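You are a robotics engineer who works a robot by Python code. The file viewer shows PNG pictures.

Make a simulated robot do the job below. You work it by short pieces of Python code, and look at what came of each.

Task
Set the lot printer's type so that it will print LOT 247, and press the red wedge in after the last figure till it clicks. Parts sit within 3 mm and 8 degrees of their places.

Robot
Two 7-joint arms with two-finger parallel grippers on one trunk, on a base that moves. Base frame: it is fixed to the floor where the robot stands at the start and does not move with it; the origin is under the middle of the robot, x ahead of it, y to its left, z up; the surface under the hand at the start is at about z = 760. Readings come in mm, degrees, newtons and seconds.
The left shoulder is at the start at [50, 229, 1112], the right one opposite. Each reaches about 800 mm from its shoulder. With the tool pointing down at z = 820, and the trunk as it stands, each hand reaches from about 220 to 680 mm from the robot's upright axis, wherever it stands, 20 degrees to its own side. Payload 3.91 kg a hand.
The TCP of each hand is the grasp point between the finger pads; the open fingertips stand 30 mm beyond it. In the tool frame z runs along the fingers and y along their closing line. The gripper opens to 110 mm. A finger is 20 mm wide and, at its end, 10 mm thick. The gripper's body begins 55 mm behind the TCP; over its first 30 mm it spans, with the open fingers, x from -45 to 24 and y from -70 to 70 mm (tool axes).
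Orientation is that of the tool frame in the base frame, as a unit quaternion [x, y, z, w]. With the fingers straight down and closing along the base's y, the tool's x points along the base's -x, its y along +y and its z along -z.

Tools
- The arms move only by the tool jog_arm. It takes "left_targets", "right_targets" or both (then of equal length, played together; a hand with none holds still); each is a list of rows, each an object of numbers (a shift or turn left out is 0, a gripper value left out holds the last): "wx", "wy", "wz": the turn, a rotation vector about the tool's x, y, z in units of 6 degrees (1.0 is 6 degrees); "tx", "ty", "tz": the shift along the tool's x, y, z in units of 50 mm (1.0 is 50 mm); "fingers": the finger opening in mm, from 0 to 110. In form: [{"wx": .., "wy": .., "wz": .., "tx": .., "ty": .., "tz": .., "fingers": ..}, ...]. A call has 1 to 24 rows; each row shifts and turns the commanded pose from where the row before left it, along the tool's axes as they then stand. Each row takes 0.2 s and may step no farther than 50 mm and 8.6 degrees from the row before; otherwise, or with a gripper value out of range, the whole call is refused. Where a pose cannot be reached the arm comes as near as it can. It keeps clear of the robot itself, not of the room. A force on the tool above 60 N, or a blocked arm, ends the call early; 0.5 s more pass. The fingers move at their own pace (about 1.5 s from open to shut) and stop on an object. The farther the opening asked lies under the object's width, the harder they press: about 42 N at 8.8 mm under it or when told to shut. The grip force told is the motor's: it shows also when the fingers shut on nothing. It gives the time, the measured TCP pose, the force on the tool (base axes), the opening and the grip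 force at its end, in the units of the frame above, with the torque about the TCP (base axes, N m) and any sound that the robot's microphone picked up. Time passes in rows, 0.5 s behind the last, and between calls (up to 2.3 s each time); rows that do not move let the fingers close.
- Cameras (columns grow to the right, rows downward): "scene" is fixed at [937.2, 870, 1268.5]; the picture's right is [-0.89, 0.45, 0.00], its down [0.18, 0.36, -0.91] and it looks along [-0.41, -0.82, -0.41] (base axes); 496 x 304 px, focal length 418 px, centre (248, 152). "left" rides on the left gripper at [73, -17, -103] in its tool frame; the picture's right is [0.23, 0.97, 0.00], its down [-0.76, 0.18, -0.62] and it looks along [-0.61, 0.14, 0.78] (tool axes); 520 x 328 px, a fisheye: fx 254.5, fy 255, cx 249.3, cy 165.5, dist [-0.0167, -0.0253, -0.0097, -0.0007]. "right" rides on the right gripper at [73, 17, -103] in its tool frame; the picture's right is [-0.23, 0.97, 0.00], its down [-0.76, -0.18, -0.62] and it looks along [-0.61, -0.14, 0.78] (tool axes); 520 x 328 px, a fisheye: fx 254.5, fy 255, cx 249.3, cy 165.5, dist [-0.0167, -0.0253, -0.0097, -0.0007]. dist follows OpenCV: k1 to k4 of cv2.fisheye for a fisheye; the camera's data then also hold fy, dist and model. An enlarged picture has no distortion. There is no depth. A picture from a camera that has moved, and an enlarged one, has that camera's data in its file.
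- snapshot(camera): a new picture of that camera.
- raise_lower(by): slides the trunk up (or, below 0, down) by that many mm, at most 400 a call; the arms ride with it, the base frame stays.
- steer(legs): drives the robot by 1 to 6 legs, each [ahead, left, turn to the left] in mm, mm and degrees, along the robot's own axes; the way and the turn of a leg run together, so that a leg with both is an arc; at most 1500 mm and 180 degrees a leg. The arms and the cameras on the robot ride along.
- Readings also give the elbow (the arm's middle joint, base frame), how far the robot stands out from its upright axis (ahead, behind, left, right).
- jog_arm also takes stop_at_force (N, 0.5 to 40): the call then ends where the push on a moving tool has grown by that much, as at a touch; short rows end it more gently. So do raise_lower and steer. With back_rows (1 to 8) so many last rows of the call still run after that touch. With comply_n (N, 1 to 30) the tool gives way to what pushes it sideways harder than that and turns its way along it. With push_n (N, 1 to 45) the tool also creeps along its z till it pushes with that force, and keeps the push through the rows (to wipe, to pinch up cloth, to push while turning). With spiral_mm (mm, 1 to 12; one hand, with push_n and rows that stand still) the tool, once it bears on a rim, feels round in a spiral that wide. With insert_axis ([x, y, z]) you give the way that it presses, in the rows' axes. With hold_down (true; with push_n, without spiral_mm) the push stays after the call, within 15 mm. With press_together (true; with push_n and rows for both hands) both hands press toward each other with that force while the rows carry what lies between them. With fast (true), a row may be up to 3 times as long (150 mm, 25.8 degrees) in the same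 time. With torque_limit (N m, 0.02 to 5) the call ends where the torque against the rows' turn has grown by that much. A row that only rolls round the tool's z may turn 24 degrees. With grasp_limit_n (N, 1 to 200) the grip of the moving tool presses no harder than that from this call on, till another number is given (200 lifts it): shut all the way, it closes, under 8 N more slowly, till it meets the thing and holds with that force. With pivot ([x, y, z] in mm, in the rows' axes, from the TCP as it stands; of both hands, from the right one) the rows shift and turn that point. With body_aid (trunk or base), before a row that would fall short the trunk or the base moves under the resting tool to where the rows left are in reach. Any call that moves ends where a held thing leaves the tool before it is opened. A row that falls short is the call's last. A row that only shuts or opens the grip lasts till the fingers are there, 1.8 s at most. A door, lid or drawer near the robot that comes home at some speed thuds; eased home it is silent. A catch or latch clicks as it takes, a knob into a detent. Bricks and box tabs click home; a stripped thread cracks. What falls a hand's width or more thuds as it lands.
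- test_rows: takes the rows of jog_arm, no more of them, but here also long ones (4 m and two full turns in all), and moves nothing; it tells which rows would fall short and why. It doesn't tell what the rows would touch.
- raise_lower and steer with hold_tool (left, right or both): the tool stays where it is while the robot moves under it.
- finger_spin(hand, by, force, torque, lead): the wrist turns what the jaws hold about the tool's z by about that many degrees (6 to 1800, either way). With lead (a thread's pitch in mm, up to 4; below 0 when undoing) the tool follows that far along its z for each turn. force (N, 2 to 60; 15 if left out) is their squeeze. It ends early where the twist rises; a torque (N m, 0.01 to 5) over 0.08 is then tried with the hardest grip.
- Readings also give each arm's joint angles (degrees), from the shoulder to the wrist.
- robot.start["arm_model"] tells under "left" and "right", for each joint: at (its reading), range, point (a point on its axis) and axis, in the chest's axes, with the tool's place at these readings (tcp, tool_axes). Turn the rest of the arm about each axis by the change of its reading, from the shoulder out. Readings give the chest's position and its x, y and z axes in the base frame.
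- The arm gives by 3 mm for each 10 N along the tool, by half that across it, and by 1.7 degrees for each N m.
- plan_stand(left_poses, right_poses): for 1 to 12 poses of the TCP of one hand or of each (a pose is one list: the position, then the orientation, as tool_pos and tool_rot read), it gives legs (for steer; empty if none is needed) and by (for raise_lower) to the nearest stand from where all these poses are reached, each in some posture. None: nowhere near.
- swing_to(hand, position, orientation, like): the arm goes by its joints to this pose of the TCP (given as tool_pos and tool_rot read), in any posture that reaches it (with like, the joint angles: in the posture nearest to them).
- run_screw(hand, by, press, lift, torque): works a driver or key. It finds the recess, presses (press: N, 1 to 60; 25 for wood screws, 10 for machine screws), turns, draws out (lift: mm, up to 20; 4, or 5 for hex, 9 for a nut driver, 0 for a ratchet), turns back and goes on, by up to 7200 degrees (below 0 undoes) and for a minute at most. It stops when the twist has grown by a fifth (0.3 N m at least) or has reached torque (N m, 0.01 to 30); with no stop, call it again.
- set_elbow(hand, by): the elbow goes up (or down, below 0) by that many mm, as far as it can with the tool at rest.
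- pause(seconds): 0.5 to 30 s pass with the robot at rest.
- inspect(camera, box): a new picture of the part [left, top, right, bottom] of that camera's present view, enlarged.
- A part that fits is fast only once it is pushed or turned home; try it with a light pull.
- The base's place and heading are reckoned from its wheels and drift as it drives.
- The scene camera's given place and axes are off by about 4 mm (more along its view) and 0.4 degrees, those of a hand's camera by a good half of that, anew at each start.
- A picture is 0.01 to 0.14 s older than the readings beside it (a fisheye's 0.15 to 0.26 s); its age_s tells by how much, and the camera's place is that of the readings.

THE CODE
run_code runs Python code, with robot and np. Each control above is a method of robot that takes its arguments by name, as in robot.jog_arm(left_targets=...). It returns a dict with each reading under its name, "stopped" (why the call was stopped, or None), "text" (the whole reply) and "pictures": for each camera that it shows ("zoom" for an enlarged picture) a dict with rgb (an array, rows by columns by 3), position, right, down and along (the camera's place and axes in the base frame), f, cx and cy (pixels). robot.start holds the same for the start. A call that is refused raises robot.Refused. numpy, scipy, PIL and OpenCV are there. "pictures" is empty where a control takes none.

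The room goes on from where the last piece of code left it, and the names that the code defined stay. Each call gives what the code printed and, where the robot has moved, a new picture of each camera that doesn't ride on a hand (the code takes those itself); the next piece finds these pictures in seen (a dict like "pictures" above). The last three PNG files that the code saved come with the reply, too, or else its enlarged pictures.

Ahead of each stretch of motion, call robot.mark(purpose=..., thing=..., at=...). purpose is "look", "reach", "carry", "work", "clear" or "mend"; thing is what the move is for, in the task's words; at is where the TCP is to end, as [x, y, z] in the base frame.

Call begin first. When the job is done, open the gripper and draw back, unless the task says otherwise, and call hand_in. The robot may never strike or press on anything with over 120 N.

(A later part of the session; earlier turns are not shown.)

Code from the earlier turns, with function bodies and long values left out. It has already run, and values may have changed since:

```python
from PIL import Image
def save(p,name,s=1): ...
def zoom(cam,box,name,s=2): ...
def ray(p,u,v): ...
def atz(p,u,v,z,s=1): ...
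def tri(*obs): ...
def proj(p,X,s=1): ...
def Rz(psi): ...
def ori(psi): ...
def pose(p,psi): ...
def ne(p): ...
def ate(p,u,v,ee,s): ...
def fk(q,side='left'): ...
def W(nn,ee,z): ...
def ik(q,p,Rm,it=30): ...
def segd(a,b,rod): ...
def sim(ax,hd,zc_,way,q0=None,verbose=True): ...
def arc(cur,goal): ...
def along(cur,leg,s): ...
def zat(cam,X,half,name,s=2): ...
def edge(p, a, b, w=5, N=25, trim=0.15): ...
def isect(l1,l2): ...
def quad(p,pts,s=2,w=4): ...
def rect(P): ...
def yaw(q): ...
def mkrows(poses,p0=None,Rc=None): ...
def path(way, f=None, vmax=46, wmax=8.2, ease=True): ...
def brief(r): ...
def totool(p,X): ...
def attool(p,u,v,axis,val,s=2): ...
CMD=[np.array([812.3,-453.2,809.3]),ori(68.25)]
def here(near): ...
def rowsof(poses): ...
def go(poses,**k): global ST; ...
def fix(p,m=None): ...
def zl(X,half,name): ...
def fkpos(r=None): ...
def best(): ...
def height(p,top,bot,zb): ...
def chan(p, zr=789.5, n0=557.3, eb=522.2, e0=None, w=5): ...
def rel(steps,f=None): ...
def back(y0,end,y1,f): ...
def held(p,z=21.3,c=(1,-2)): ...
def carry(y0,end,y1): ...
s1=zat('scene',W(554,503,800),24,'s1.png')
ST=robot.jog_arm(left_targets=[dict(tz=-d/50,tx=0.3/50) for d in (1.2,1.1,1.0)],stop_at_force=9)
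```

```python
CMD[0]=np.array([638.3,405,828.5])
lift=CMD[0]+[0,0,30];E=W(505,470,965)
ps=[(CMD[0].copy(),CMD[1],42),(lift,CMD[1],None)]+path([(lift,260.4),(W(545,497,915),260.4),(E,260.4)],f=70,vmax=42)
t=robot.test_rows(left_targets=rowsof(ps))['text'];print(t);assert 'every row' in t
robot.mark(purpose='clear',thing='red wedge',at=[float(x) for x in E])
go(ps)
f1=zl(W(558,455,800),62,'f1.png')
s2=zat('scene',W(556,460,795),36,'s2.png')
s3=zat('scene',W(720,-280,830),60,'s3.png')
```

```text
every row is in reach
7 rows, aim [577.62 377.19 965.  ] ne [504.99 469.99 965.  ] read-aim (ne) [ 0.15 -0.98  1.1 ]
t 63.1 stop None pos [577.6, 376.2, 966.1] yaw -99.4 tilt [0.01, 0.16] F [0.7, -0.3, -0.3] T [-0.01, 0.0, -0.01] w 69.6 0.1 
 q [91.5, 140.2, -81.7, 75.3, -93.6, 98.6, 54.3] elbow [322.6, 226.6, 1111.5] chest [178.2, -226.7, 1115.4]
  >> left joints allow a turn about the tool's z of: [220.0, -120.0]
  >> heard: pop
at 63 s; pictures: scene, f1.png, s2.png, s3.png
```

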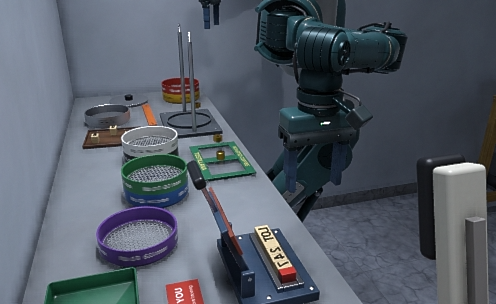

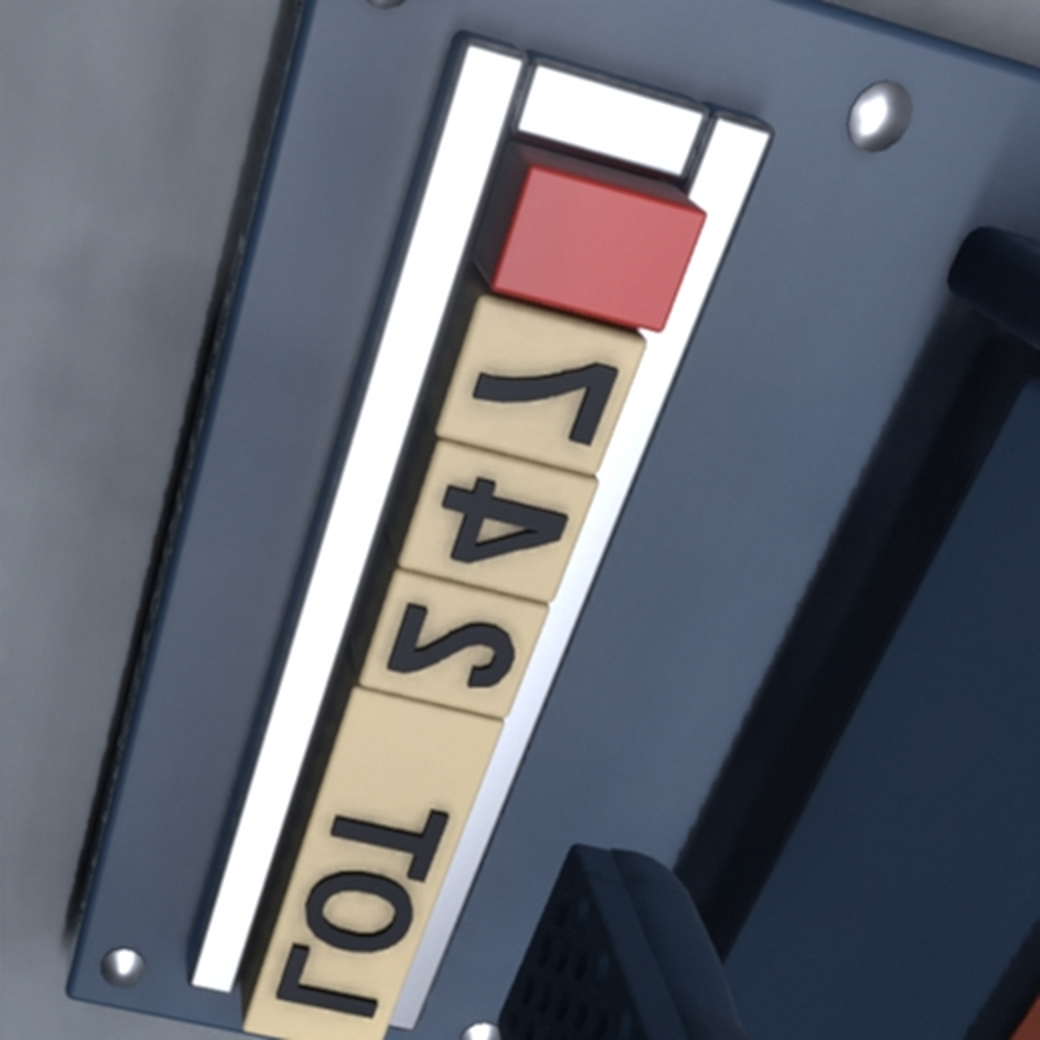

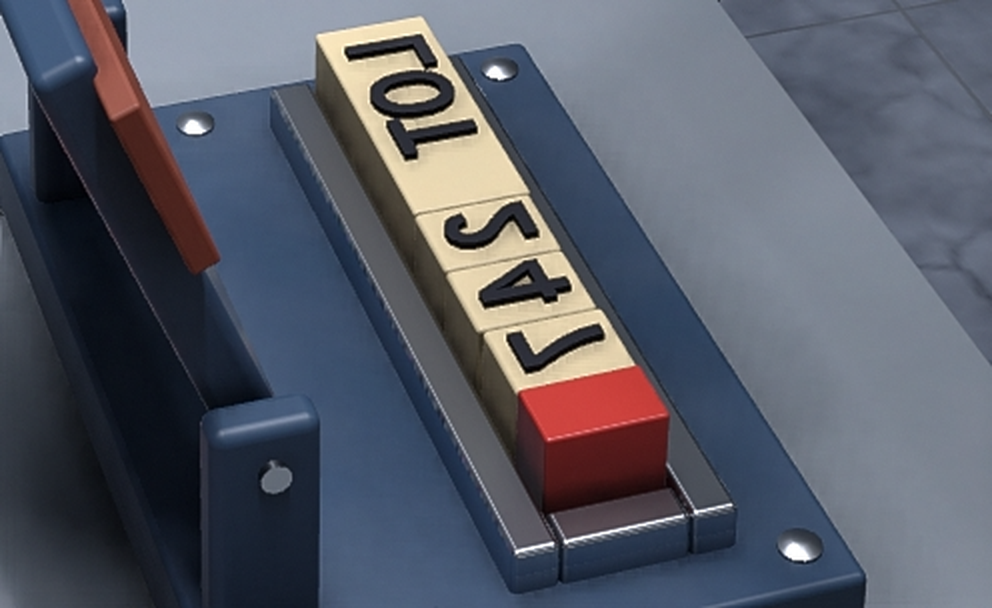

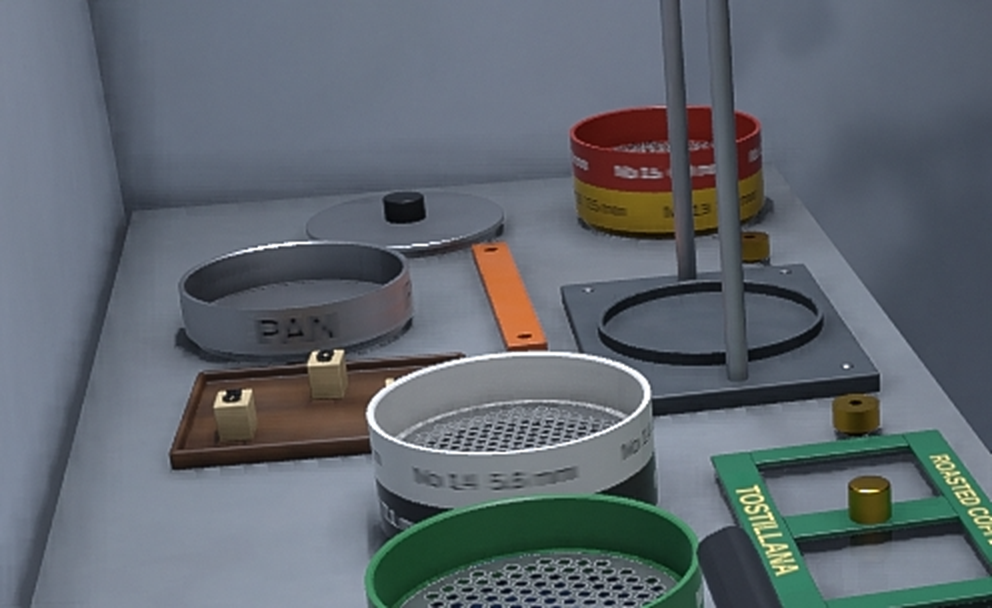

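```python
s5=zat('scene',W(554,503,800),24,'s5.png')
f2=zl(W(558,507,800),22,'f2.png')
print(s5['cx'],s5['cy'],s1['cx'],s1['cy'])
q=chan(f1,zr=788,n0=557.5,eb=521,e0=450)
for z in (804,806):
    print(z,np.array([ne(atz(f1,*c,z)) for c in quad(f1,[(531,165),(706,211),(660,331),(492,287)],w=2)]).mean(0))
```

```text
7.3 -609.3 7.3 -609.3
bar centre [557.82 520.3  788.  ] size 26.48 x 7.91 ang -0.21
rails [[534.55 542.41 571.98 579.58]
 [534.42 542.22 574.02 579.4 ]] centre [557.13 557.52] spacing [37.3  38.39]
804 [557.6  506.47 804.  ]
806 [557.07 506.75 806.  ]
at 63 s; pictures: s5.png, f2.png
```

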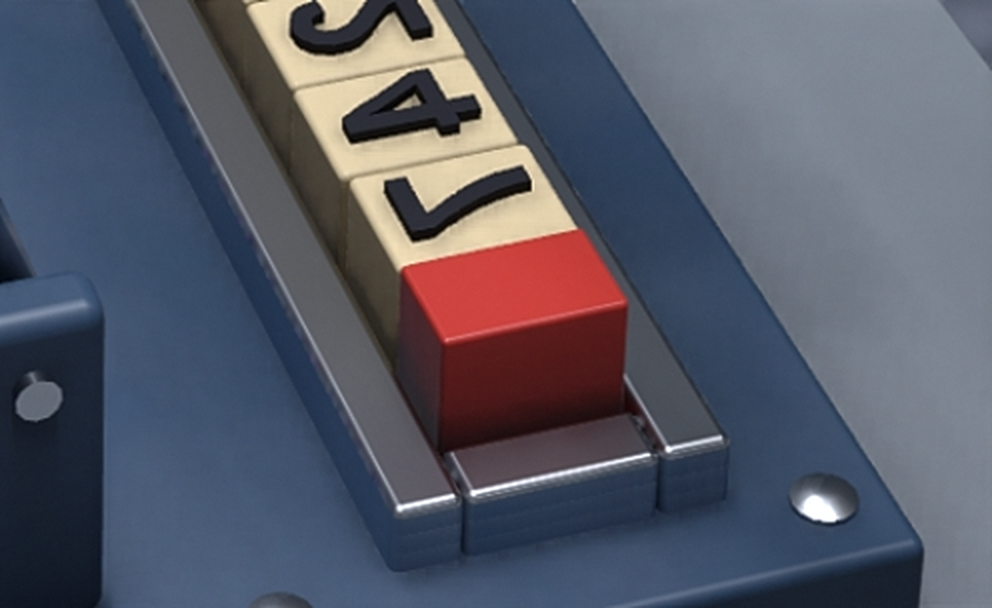

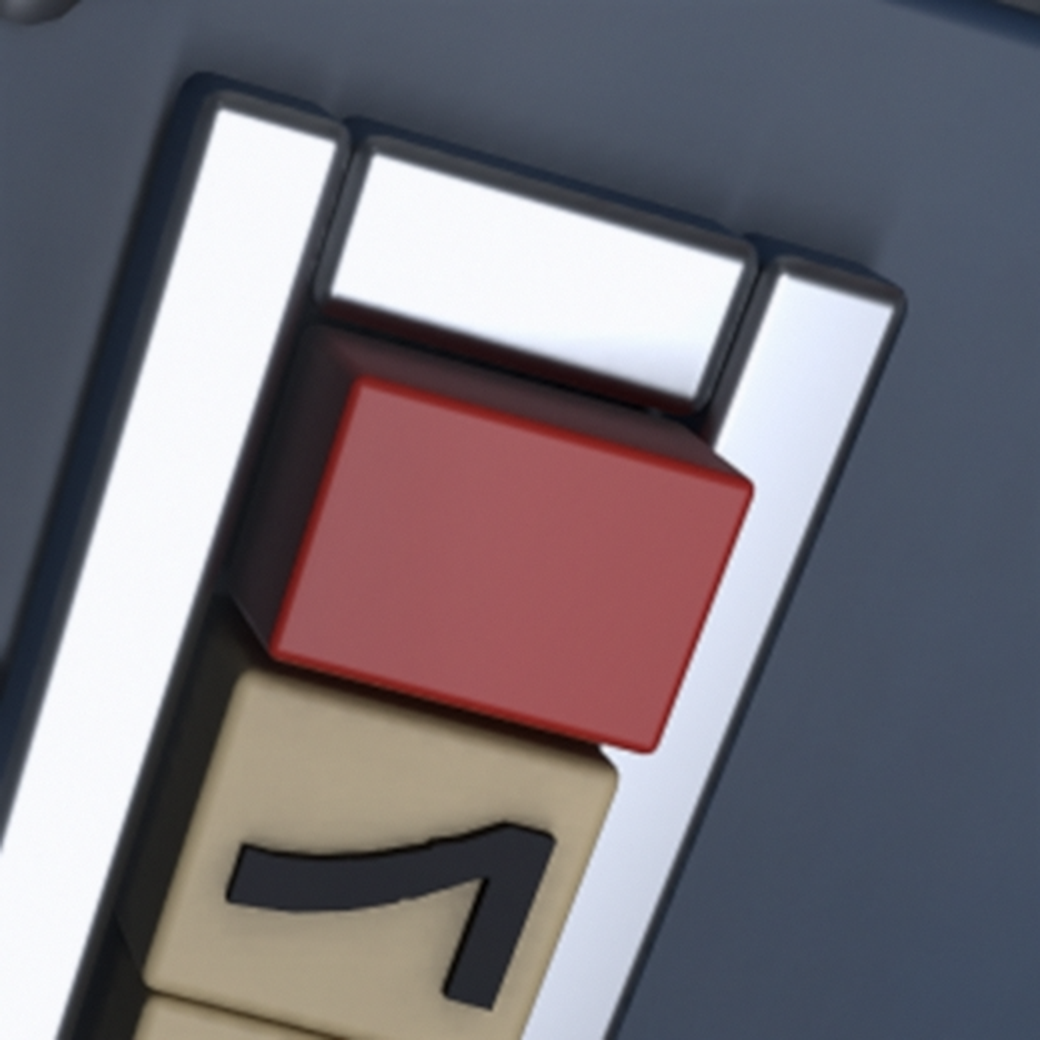

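```python
T=W(559.6,507,827.5)
robot.mark(purpose='mend',thing='red wedge',at=[float(x) for x in T])
go(path([here(260),(W(548,499,895),260.4),(T+[0,0,18],260.4)],f=42,vmax=42))
a5=zl(W(558,507,800),60,'a5.png');print(best()[2])
s5=zat('scene',W(554,503,800),24,'s5.png')
R=CMD[1];pts=[proj(a5,W(557.3+a,506.7+b,806.5)) for a,b in [(-12.6,7.6),(12.6,7.6),(12.6,-7.6),(-12.6,-7.6)]]
q=quad(a5,pts,s=1,w=10);print(q*2)
for z in (37,39,41): print(rect([attool(a5,*c,2,z,1) for c in q]))
```

```text
5 rows, aim [637.72 404.35 845.5 ] ne [559.59 506.99 845.5 ] read-aim (ne) [-0.36  0.19 -0.4 ]
t 64.6 stop None pos [637.4, 404.6, 845.1] yaw -99.4 tilt [0.0, 0.0] F [-0.6, -0.6, 0.1] T [0.01, 0.0, -0.01] w 41.5 0.1 
 q [104.9, 126.4, -102.7, 52.7, -96.6, 84.2, 47.2] elbow [398.6, 223.6, 1069.4] chest [178.2, -226.7, 1115.5]
  >> left joints allow a turn about the tool's z of: [220.0, -120.0]
[[639.3  404.09 845.41]
 [637.4  404.6  845.1 ]
 [638.35 404.74 845.39]]
[[376.41 455.63]
 [728.02 532.31]
 [673.91 707.9 ]
 [340.3  638.92]]
c [ 1.87 -2.86 37.  ]  a 27.1@90.0  b 15.7@-179.8
c [ 0.85 -2.66 39.  ]  a 27.5@90.0  b 16.0@-179.8
c [-0.16 -2.46 41.  ]  a 27.9@90.0  b 16.2@-179.8
at 65 s; pictures: scene, a5.png, s5.png
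```

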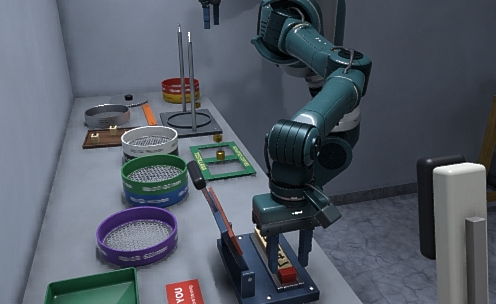

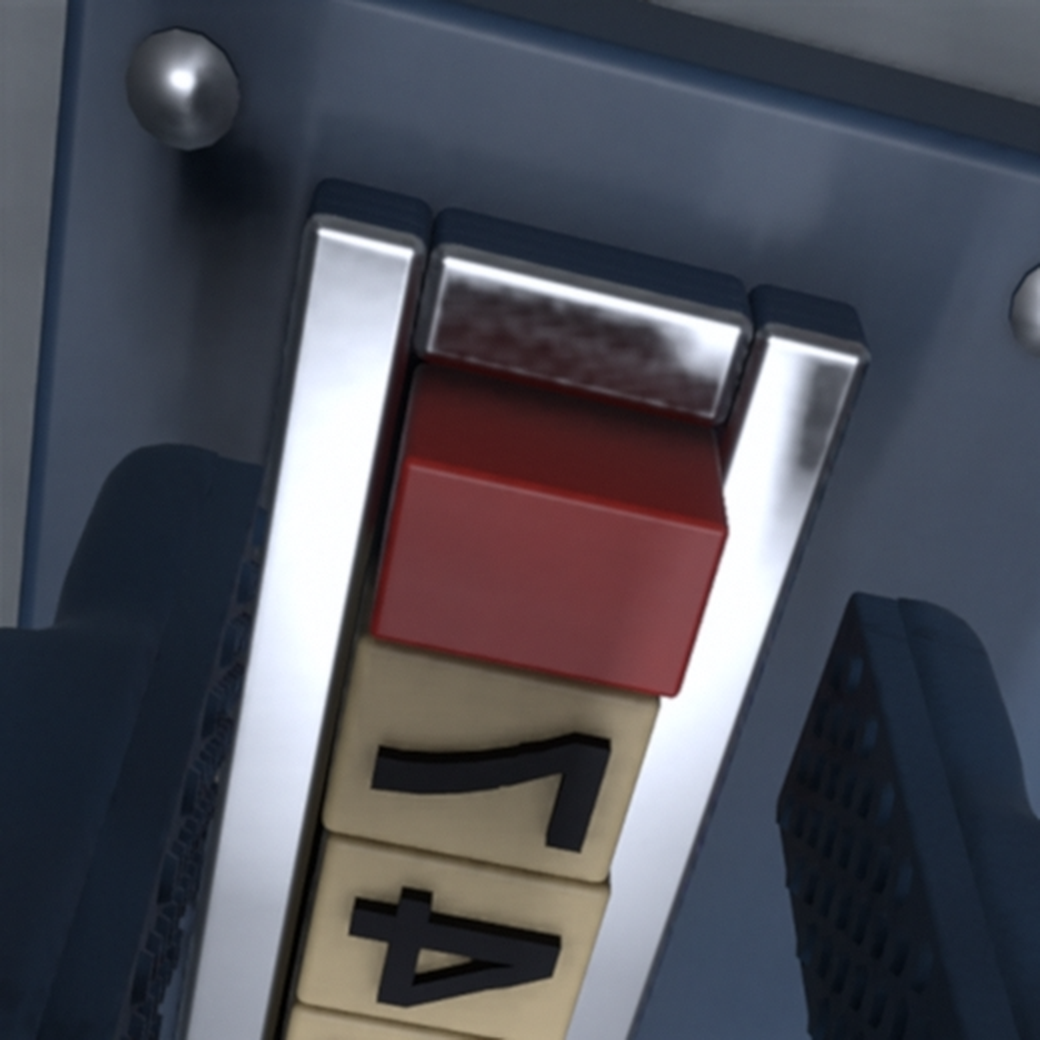

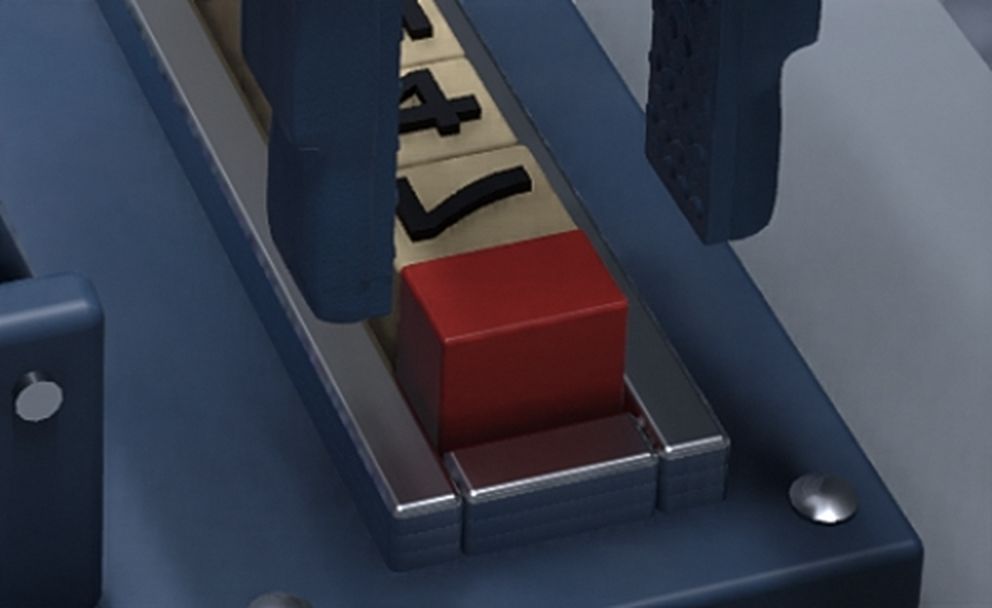

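```python
q=quad(a5,[(406,459),(728,529),(676,697),(371,635)],w=3)
X=np.array([attool(a5,*c,2,38.5,1) for c in q]);print(rect(X));c=X.mean(0)
assert abs(c[0])<3 and abs(c[1]+2)<2
G=CMD[0]+CMD[1].apply([c[0]+1.3,c[1]+1.9,17.7])
go([((G+CMD[0])/2,CMD[1],None),(G,CMD[1],None),(G,CMD[1],None),(G,CMD[1],15)])
g5=zl(W(558,505,798),60,'g5.png');print(best()[2])
s5=zat('scene',W(554,503,800),24,'s5.png')
```

```text
c [ 1.71 -1.43 38.5 ]  a 24.8@90.0  b 14.7@179.9
4 rows, aim [638.69 407.25 827.8 ] ne [560.05 510.   827.8 ] read-aim (ne) [ 1.04  0.54 -1.4 ]
t 66.0 stop None pos [639.8, 407.6, 826.4] yaw -99.4 tilt [0.01, 0.16] F [-0.2, -0.1, -0.2] T [0.01, -0.01, 0.0] w 24.5 41.7 
 q [107.3, 125.5, -106.4, 49.9, -96.4, 82.0, 45.8] elbow [402.5, 221.0, 1059.3] chest [178.2, -226.7, 1115.5]
  >> left joints allow a turn about the tool's z of: [210.0, -130.0]
[[639.95 406.76 825.98]
 [639.8  407.6  826.4 ]
 [638.72 407.83 827.17]]
at 66 s; pictures: scene, g5.png, s5.png
```

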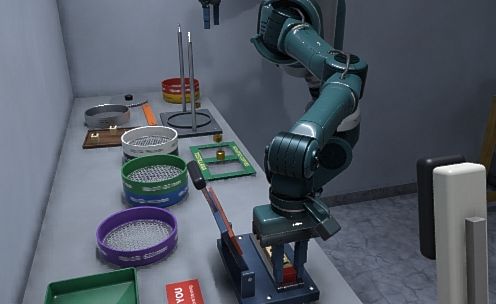

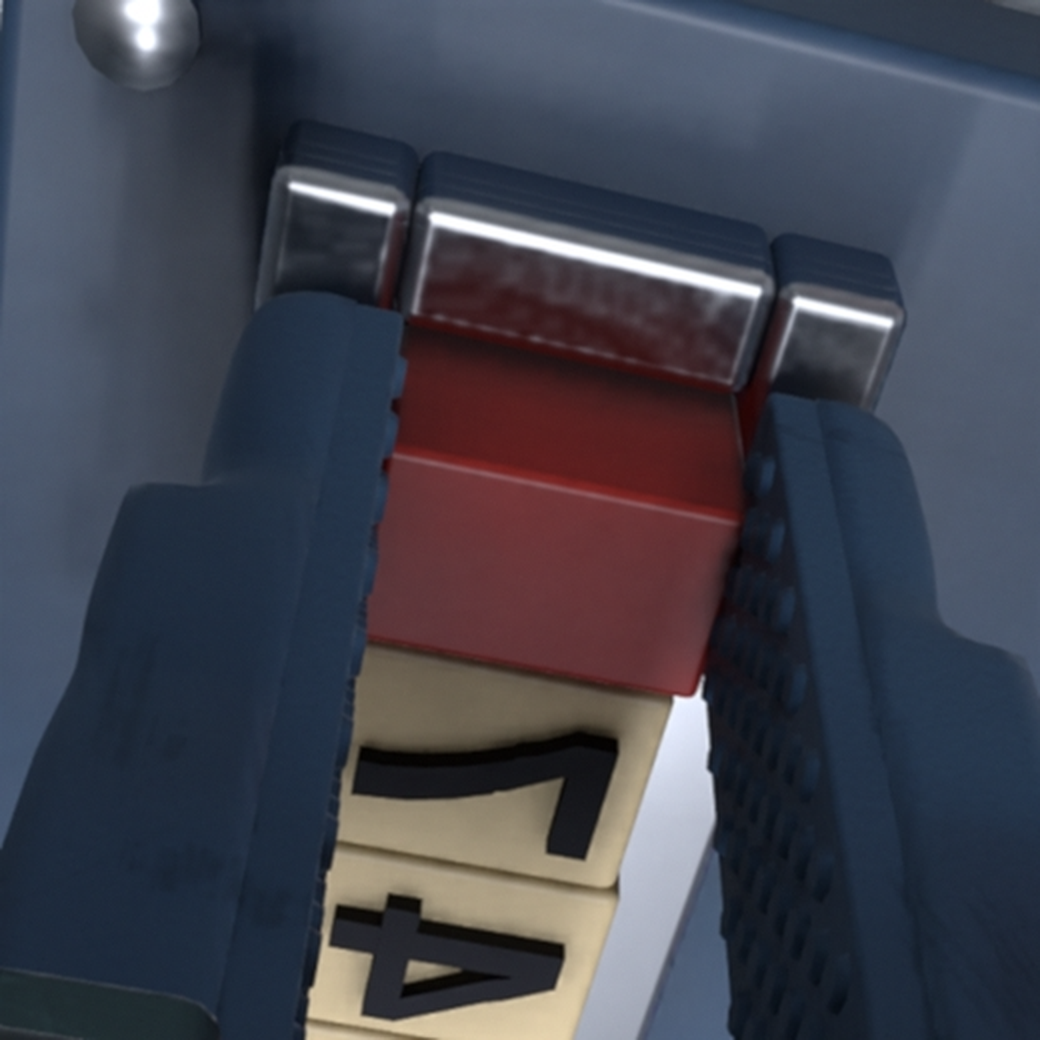

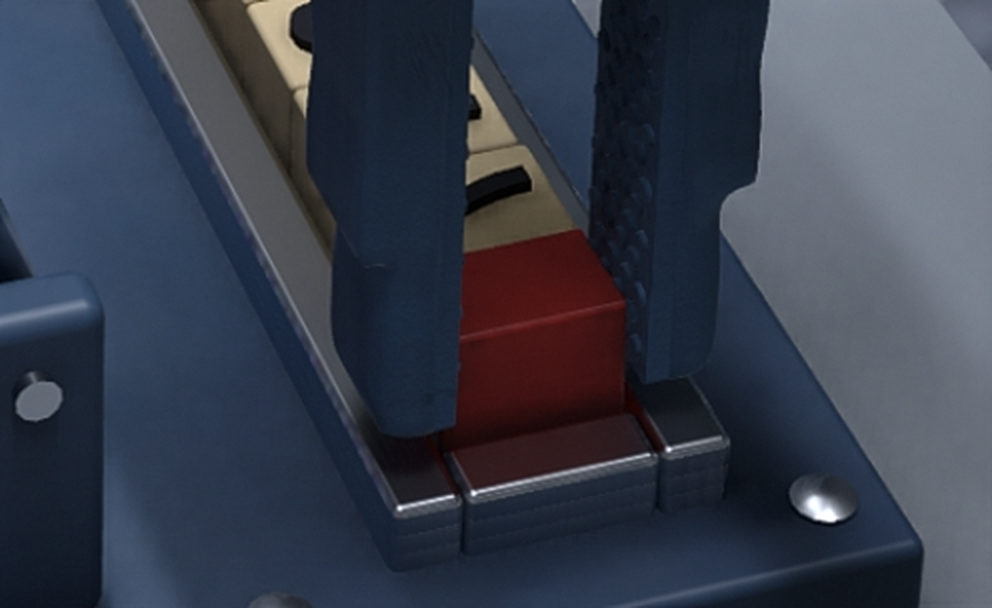

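```python
r=go(rel([(0,0,1.5),(0,0,2.5),(0,0,4),(0,0,3)]),stop_at_force=4)
s6=zat('scene',W(554,503,800),24,'s6.png')
if not r['stopped']:
    go(rel([(0,0,-3),(0,0,-3.5),(0,0,-2.5),(0,0,-2),(0,0,-1.5),(0,0,-1.5),(0,0,-1.5),(0,0,-1.5),(0,0,-1.5)]),stop_at_force=15)
    print(best()[2])
    s5=zat('scene',W(554,503,800),24,'s5.png')
```

```text
4 rows, aim [638.69 407.25 838.8 ] ne [560.05 510.   838.8 ] read-aim (ne) [-0.62  0.15 -0.7 ]
t 67.2 stop None pos [638.1, 407.5, 838.1] yaw -99.4 tilt [0.01, 0.16] F [-1.4, -0.4, -0.2] T [0.01, 0.05, -0.01] w 24.5 42.2 
 q [105.5, 125.6, -104.4, 50.7, -96.0, 83.0, 46.2] elbow [402.8, 218.8, 1062.3] chest [178.2, -226.7, 1115.5]
  >> left joints allow a turn about the tool's z of: [210.0, -130.0]
9 rows, aim [638.69 407.25 820.3 ] ne [560.05 510.   820.3 ] read-aim (ne) [0.32 1.73 4.4 ]
t 69.3 stop None pos [639.3, 408.9, 824.7] yaw -99.3 tilt [0.25, 0.06] F [-2.7, 2.6, 14.0] T [-0.09, -0.05, -0.06] w 24.5 41.5 
 q [107.4, 125.2, -107.2, 49.2, -95.7, 81.3, 45.5] elbow [407.1, 222.4, 1061.7] chest [175.9, -228.6, 1115.5]
  >> left joints allow a turn about the tool's z of: [210.0, -130.0]
  >> heard: snap
[[639.23 408.13 826.33]
 [639.3  408.9  824.7 ]
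 [637.57 407.13 825.86]]
at 69 s; pictures: scene, s6.png, s5.png
```

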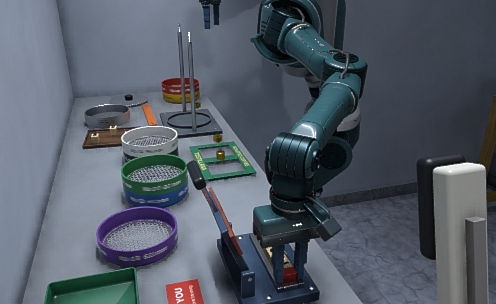

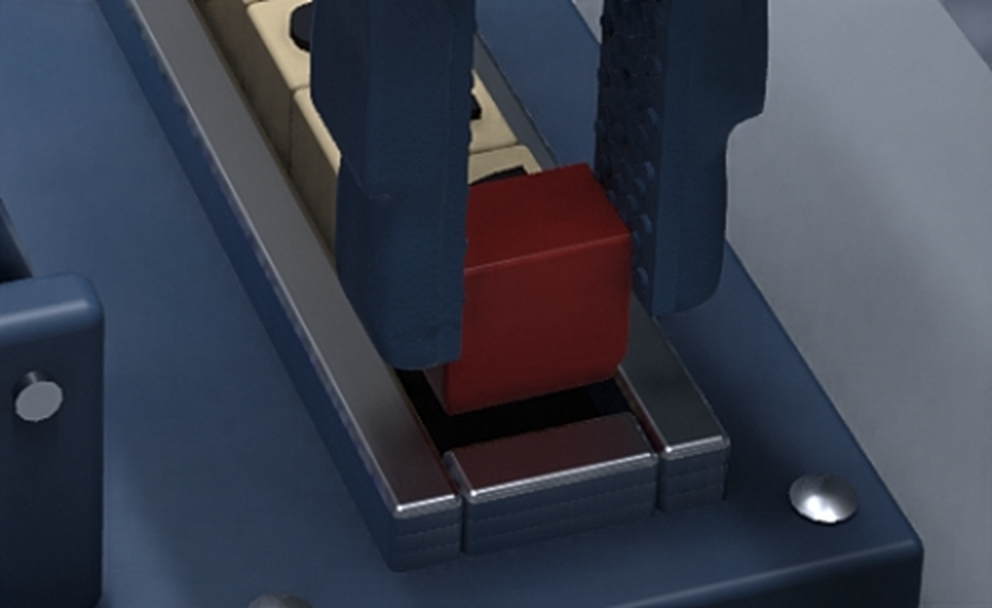

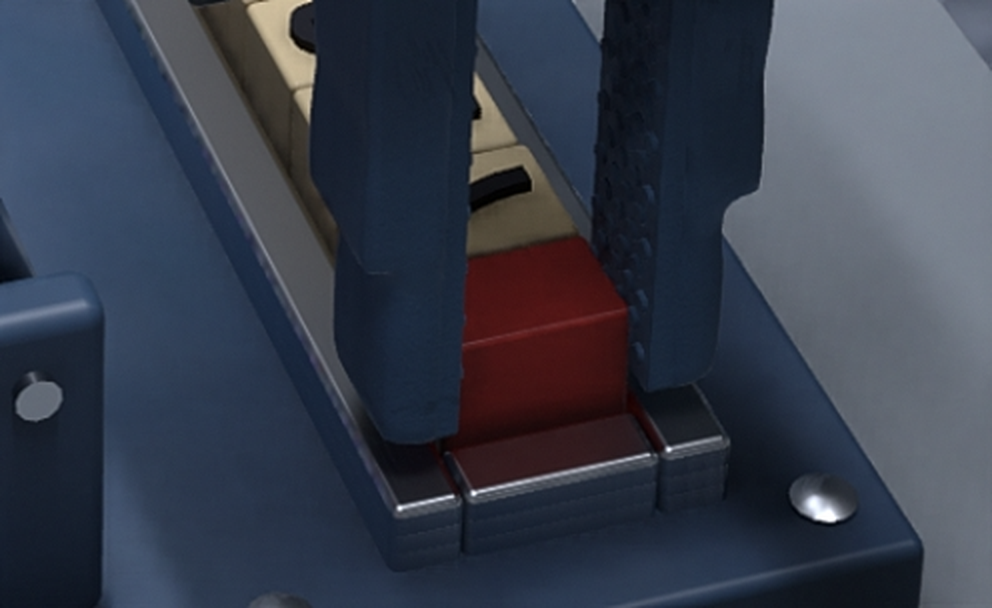

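```python
E=W(505,470,965)
robot.mark(purpose='clear',thing='red wedge',at=[float(x) for x in E])
ps=rel([(-0.2,0.2,2),(0,0,1.5)])
go(ps+[(ps[-1][0],CMD[1],44)])
s5=zat('scene',W(554,503,800),24,'s5.png')
```

```text
3 rows, aim [638.52 407.48 823.8 ] ne [559.85 510.2  823.8 ] read-aim (ne) [ 1.09  0.62 -0.1 ]
t 70.3 stop None pos [639.7, 407.9, 823.7] yaw -99.4 tilt [-0.04, -0.48] F [-0.1, 0.5, -0.3] T [-0.01, 0.02, 0.01] w 43.5 0.0 
 q [107.5, 125.0, -107.3, 48.7, -95.4, 81.6, 45.2] elbow [410.7, 219.5, 1059.8] chest [178.3, -227.3, 1114.8]
  >> left joints allow a turn about the tool's z of: [210.0, -130.0]
at 70 s; pictures: scene, s5.png
```

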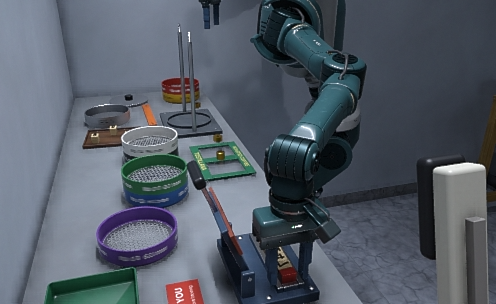

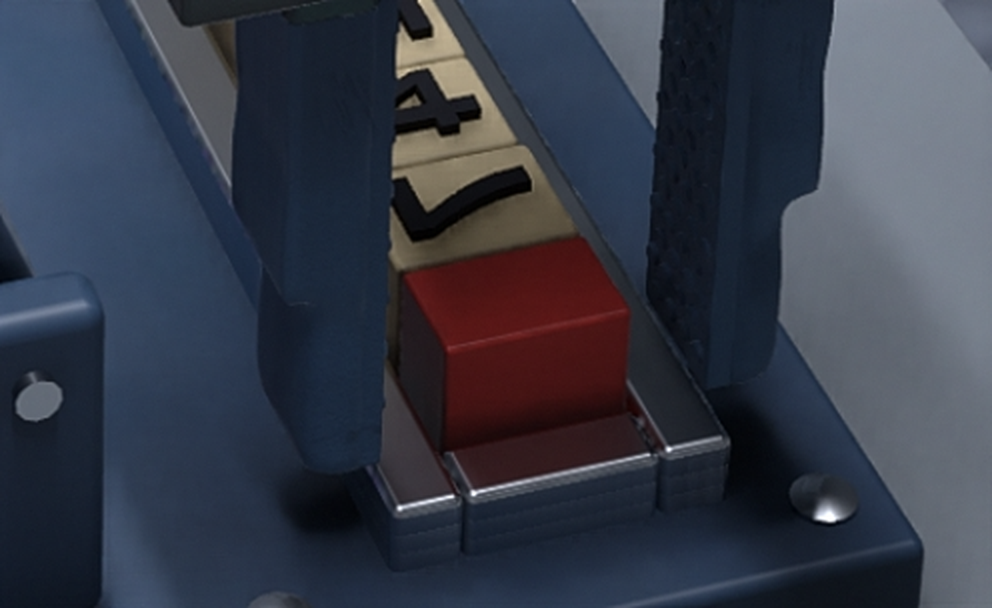

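```python
lift=CMD[0]+[0,0,32]
go([(lift,CMD[1],None)]+path([(lift,260.4),(W(545,498,915),260.4),(E,260.4)],f=70,vmax=42))
s5=zat('scene',W(554,503,800),24,'s5.png')
f1=zl(W(558,450,800),68,'f1.png')
Image.fromarray(f1['rgb']).rotate(105,expand=True,resample=Image.BICUBIC).transpose(Image.FLIP_LEFT_RIGHT).save('mirror.png')
```

```text
6 rows, aim [577.62 377.19 965.  ] ne [504.99 469.99 965.  ] read-aim (ne) [1.7  0.61 0.1 ]
t 72.0 stop None pos [579.4, 377.5, 965.1] yaw -99.4 tilt [0.0, 0.0] F [-0.3, 0.4, -0.9] T [0.0, -0.03, 0.04] w 69.5 0.0 
 q [91.7, 139.9, -82.0, 74.8, -93.6, 98.4, 54.1] elbow [320.0, 225.9, 1115.2] chest [178.7, -227.0, 1115.8]
  >> left joints allow a turn about the tool's z of: [220.0, -120.0]
at 72 s; pictures: scene, s5.png, f1.png, mirror.png
```

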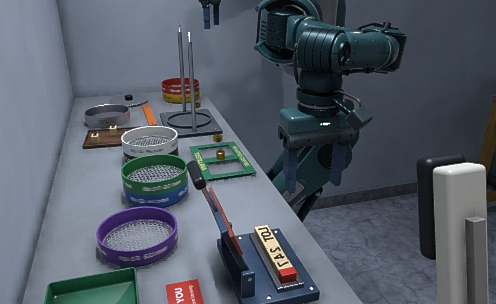

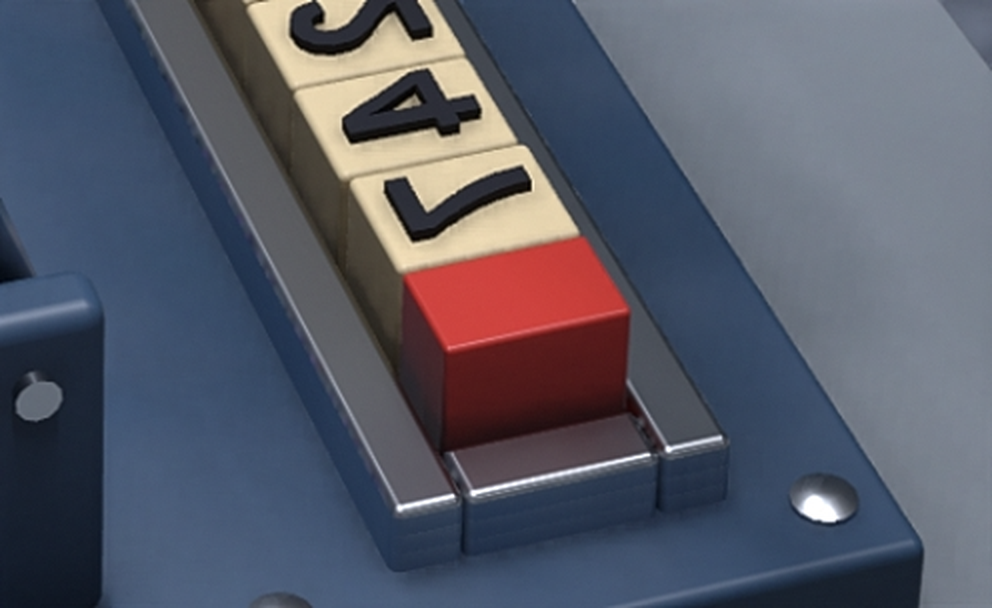

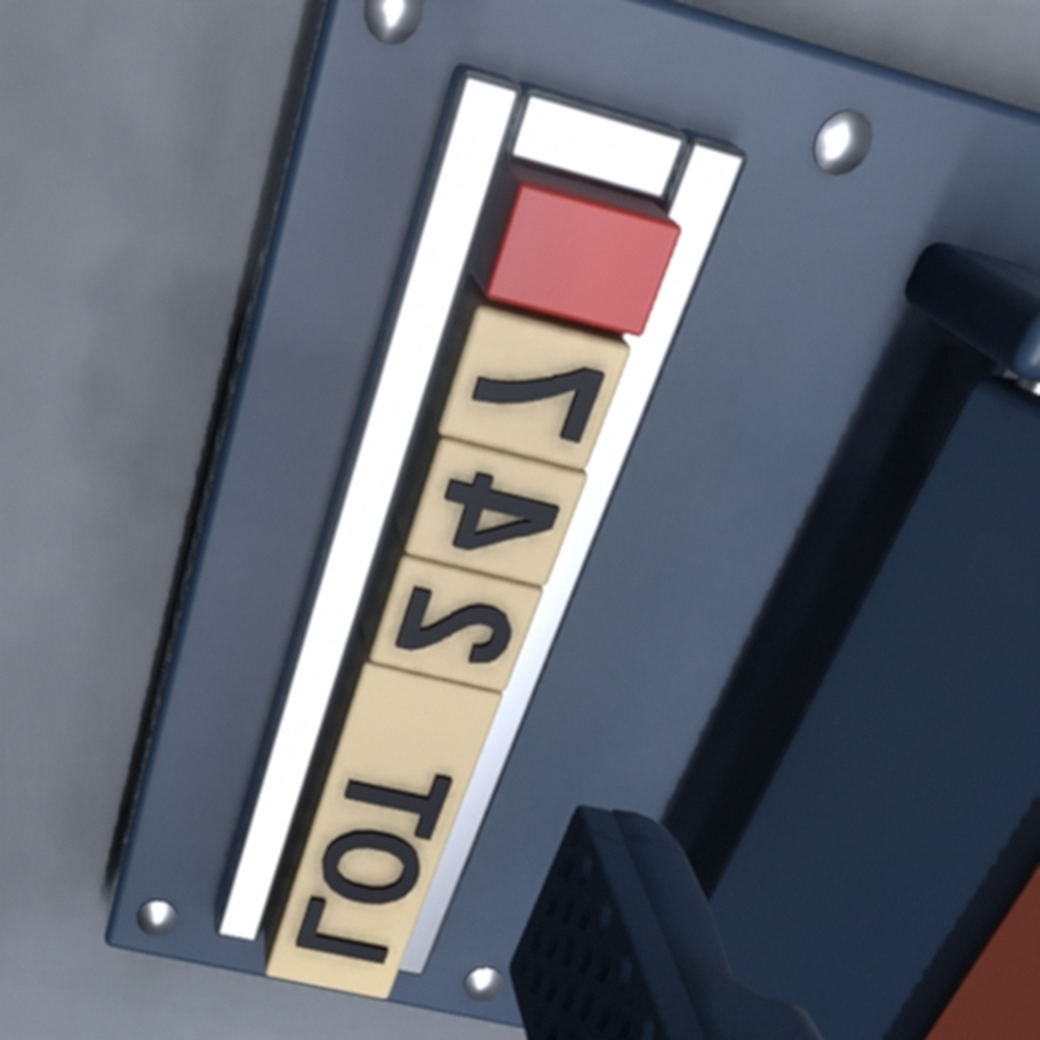

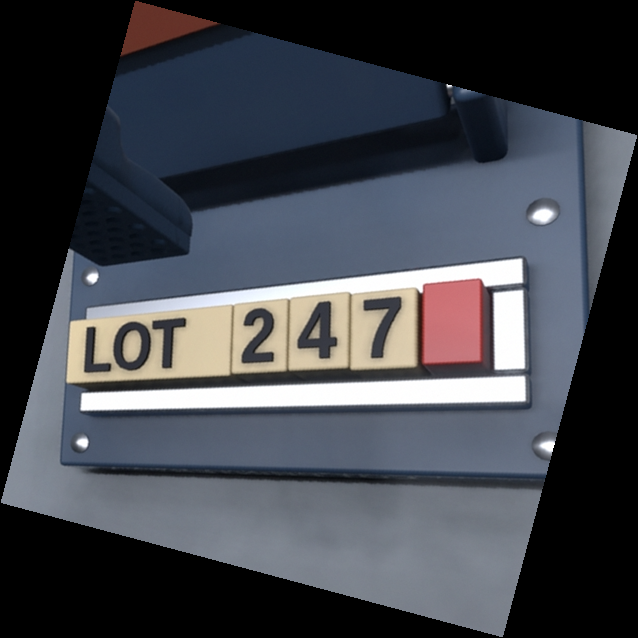

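Request:
hand_in()

```text
Handed in.
```

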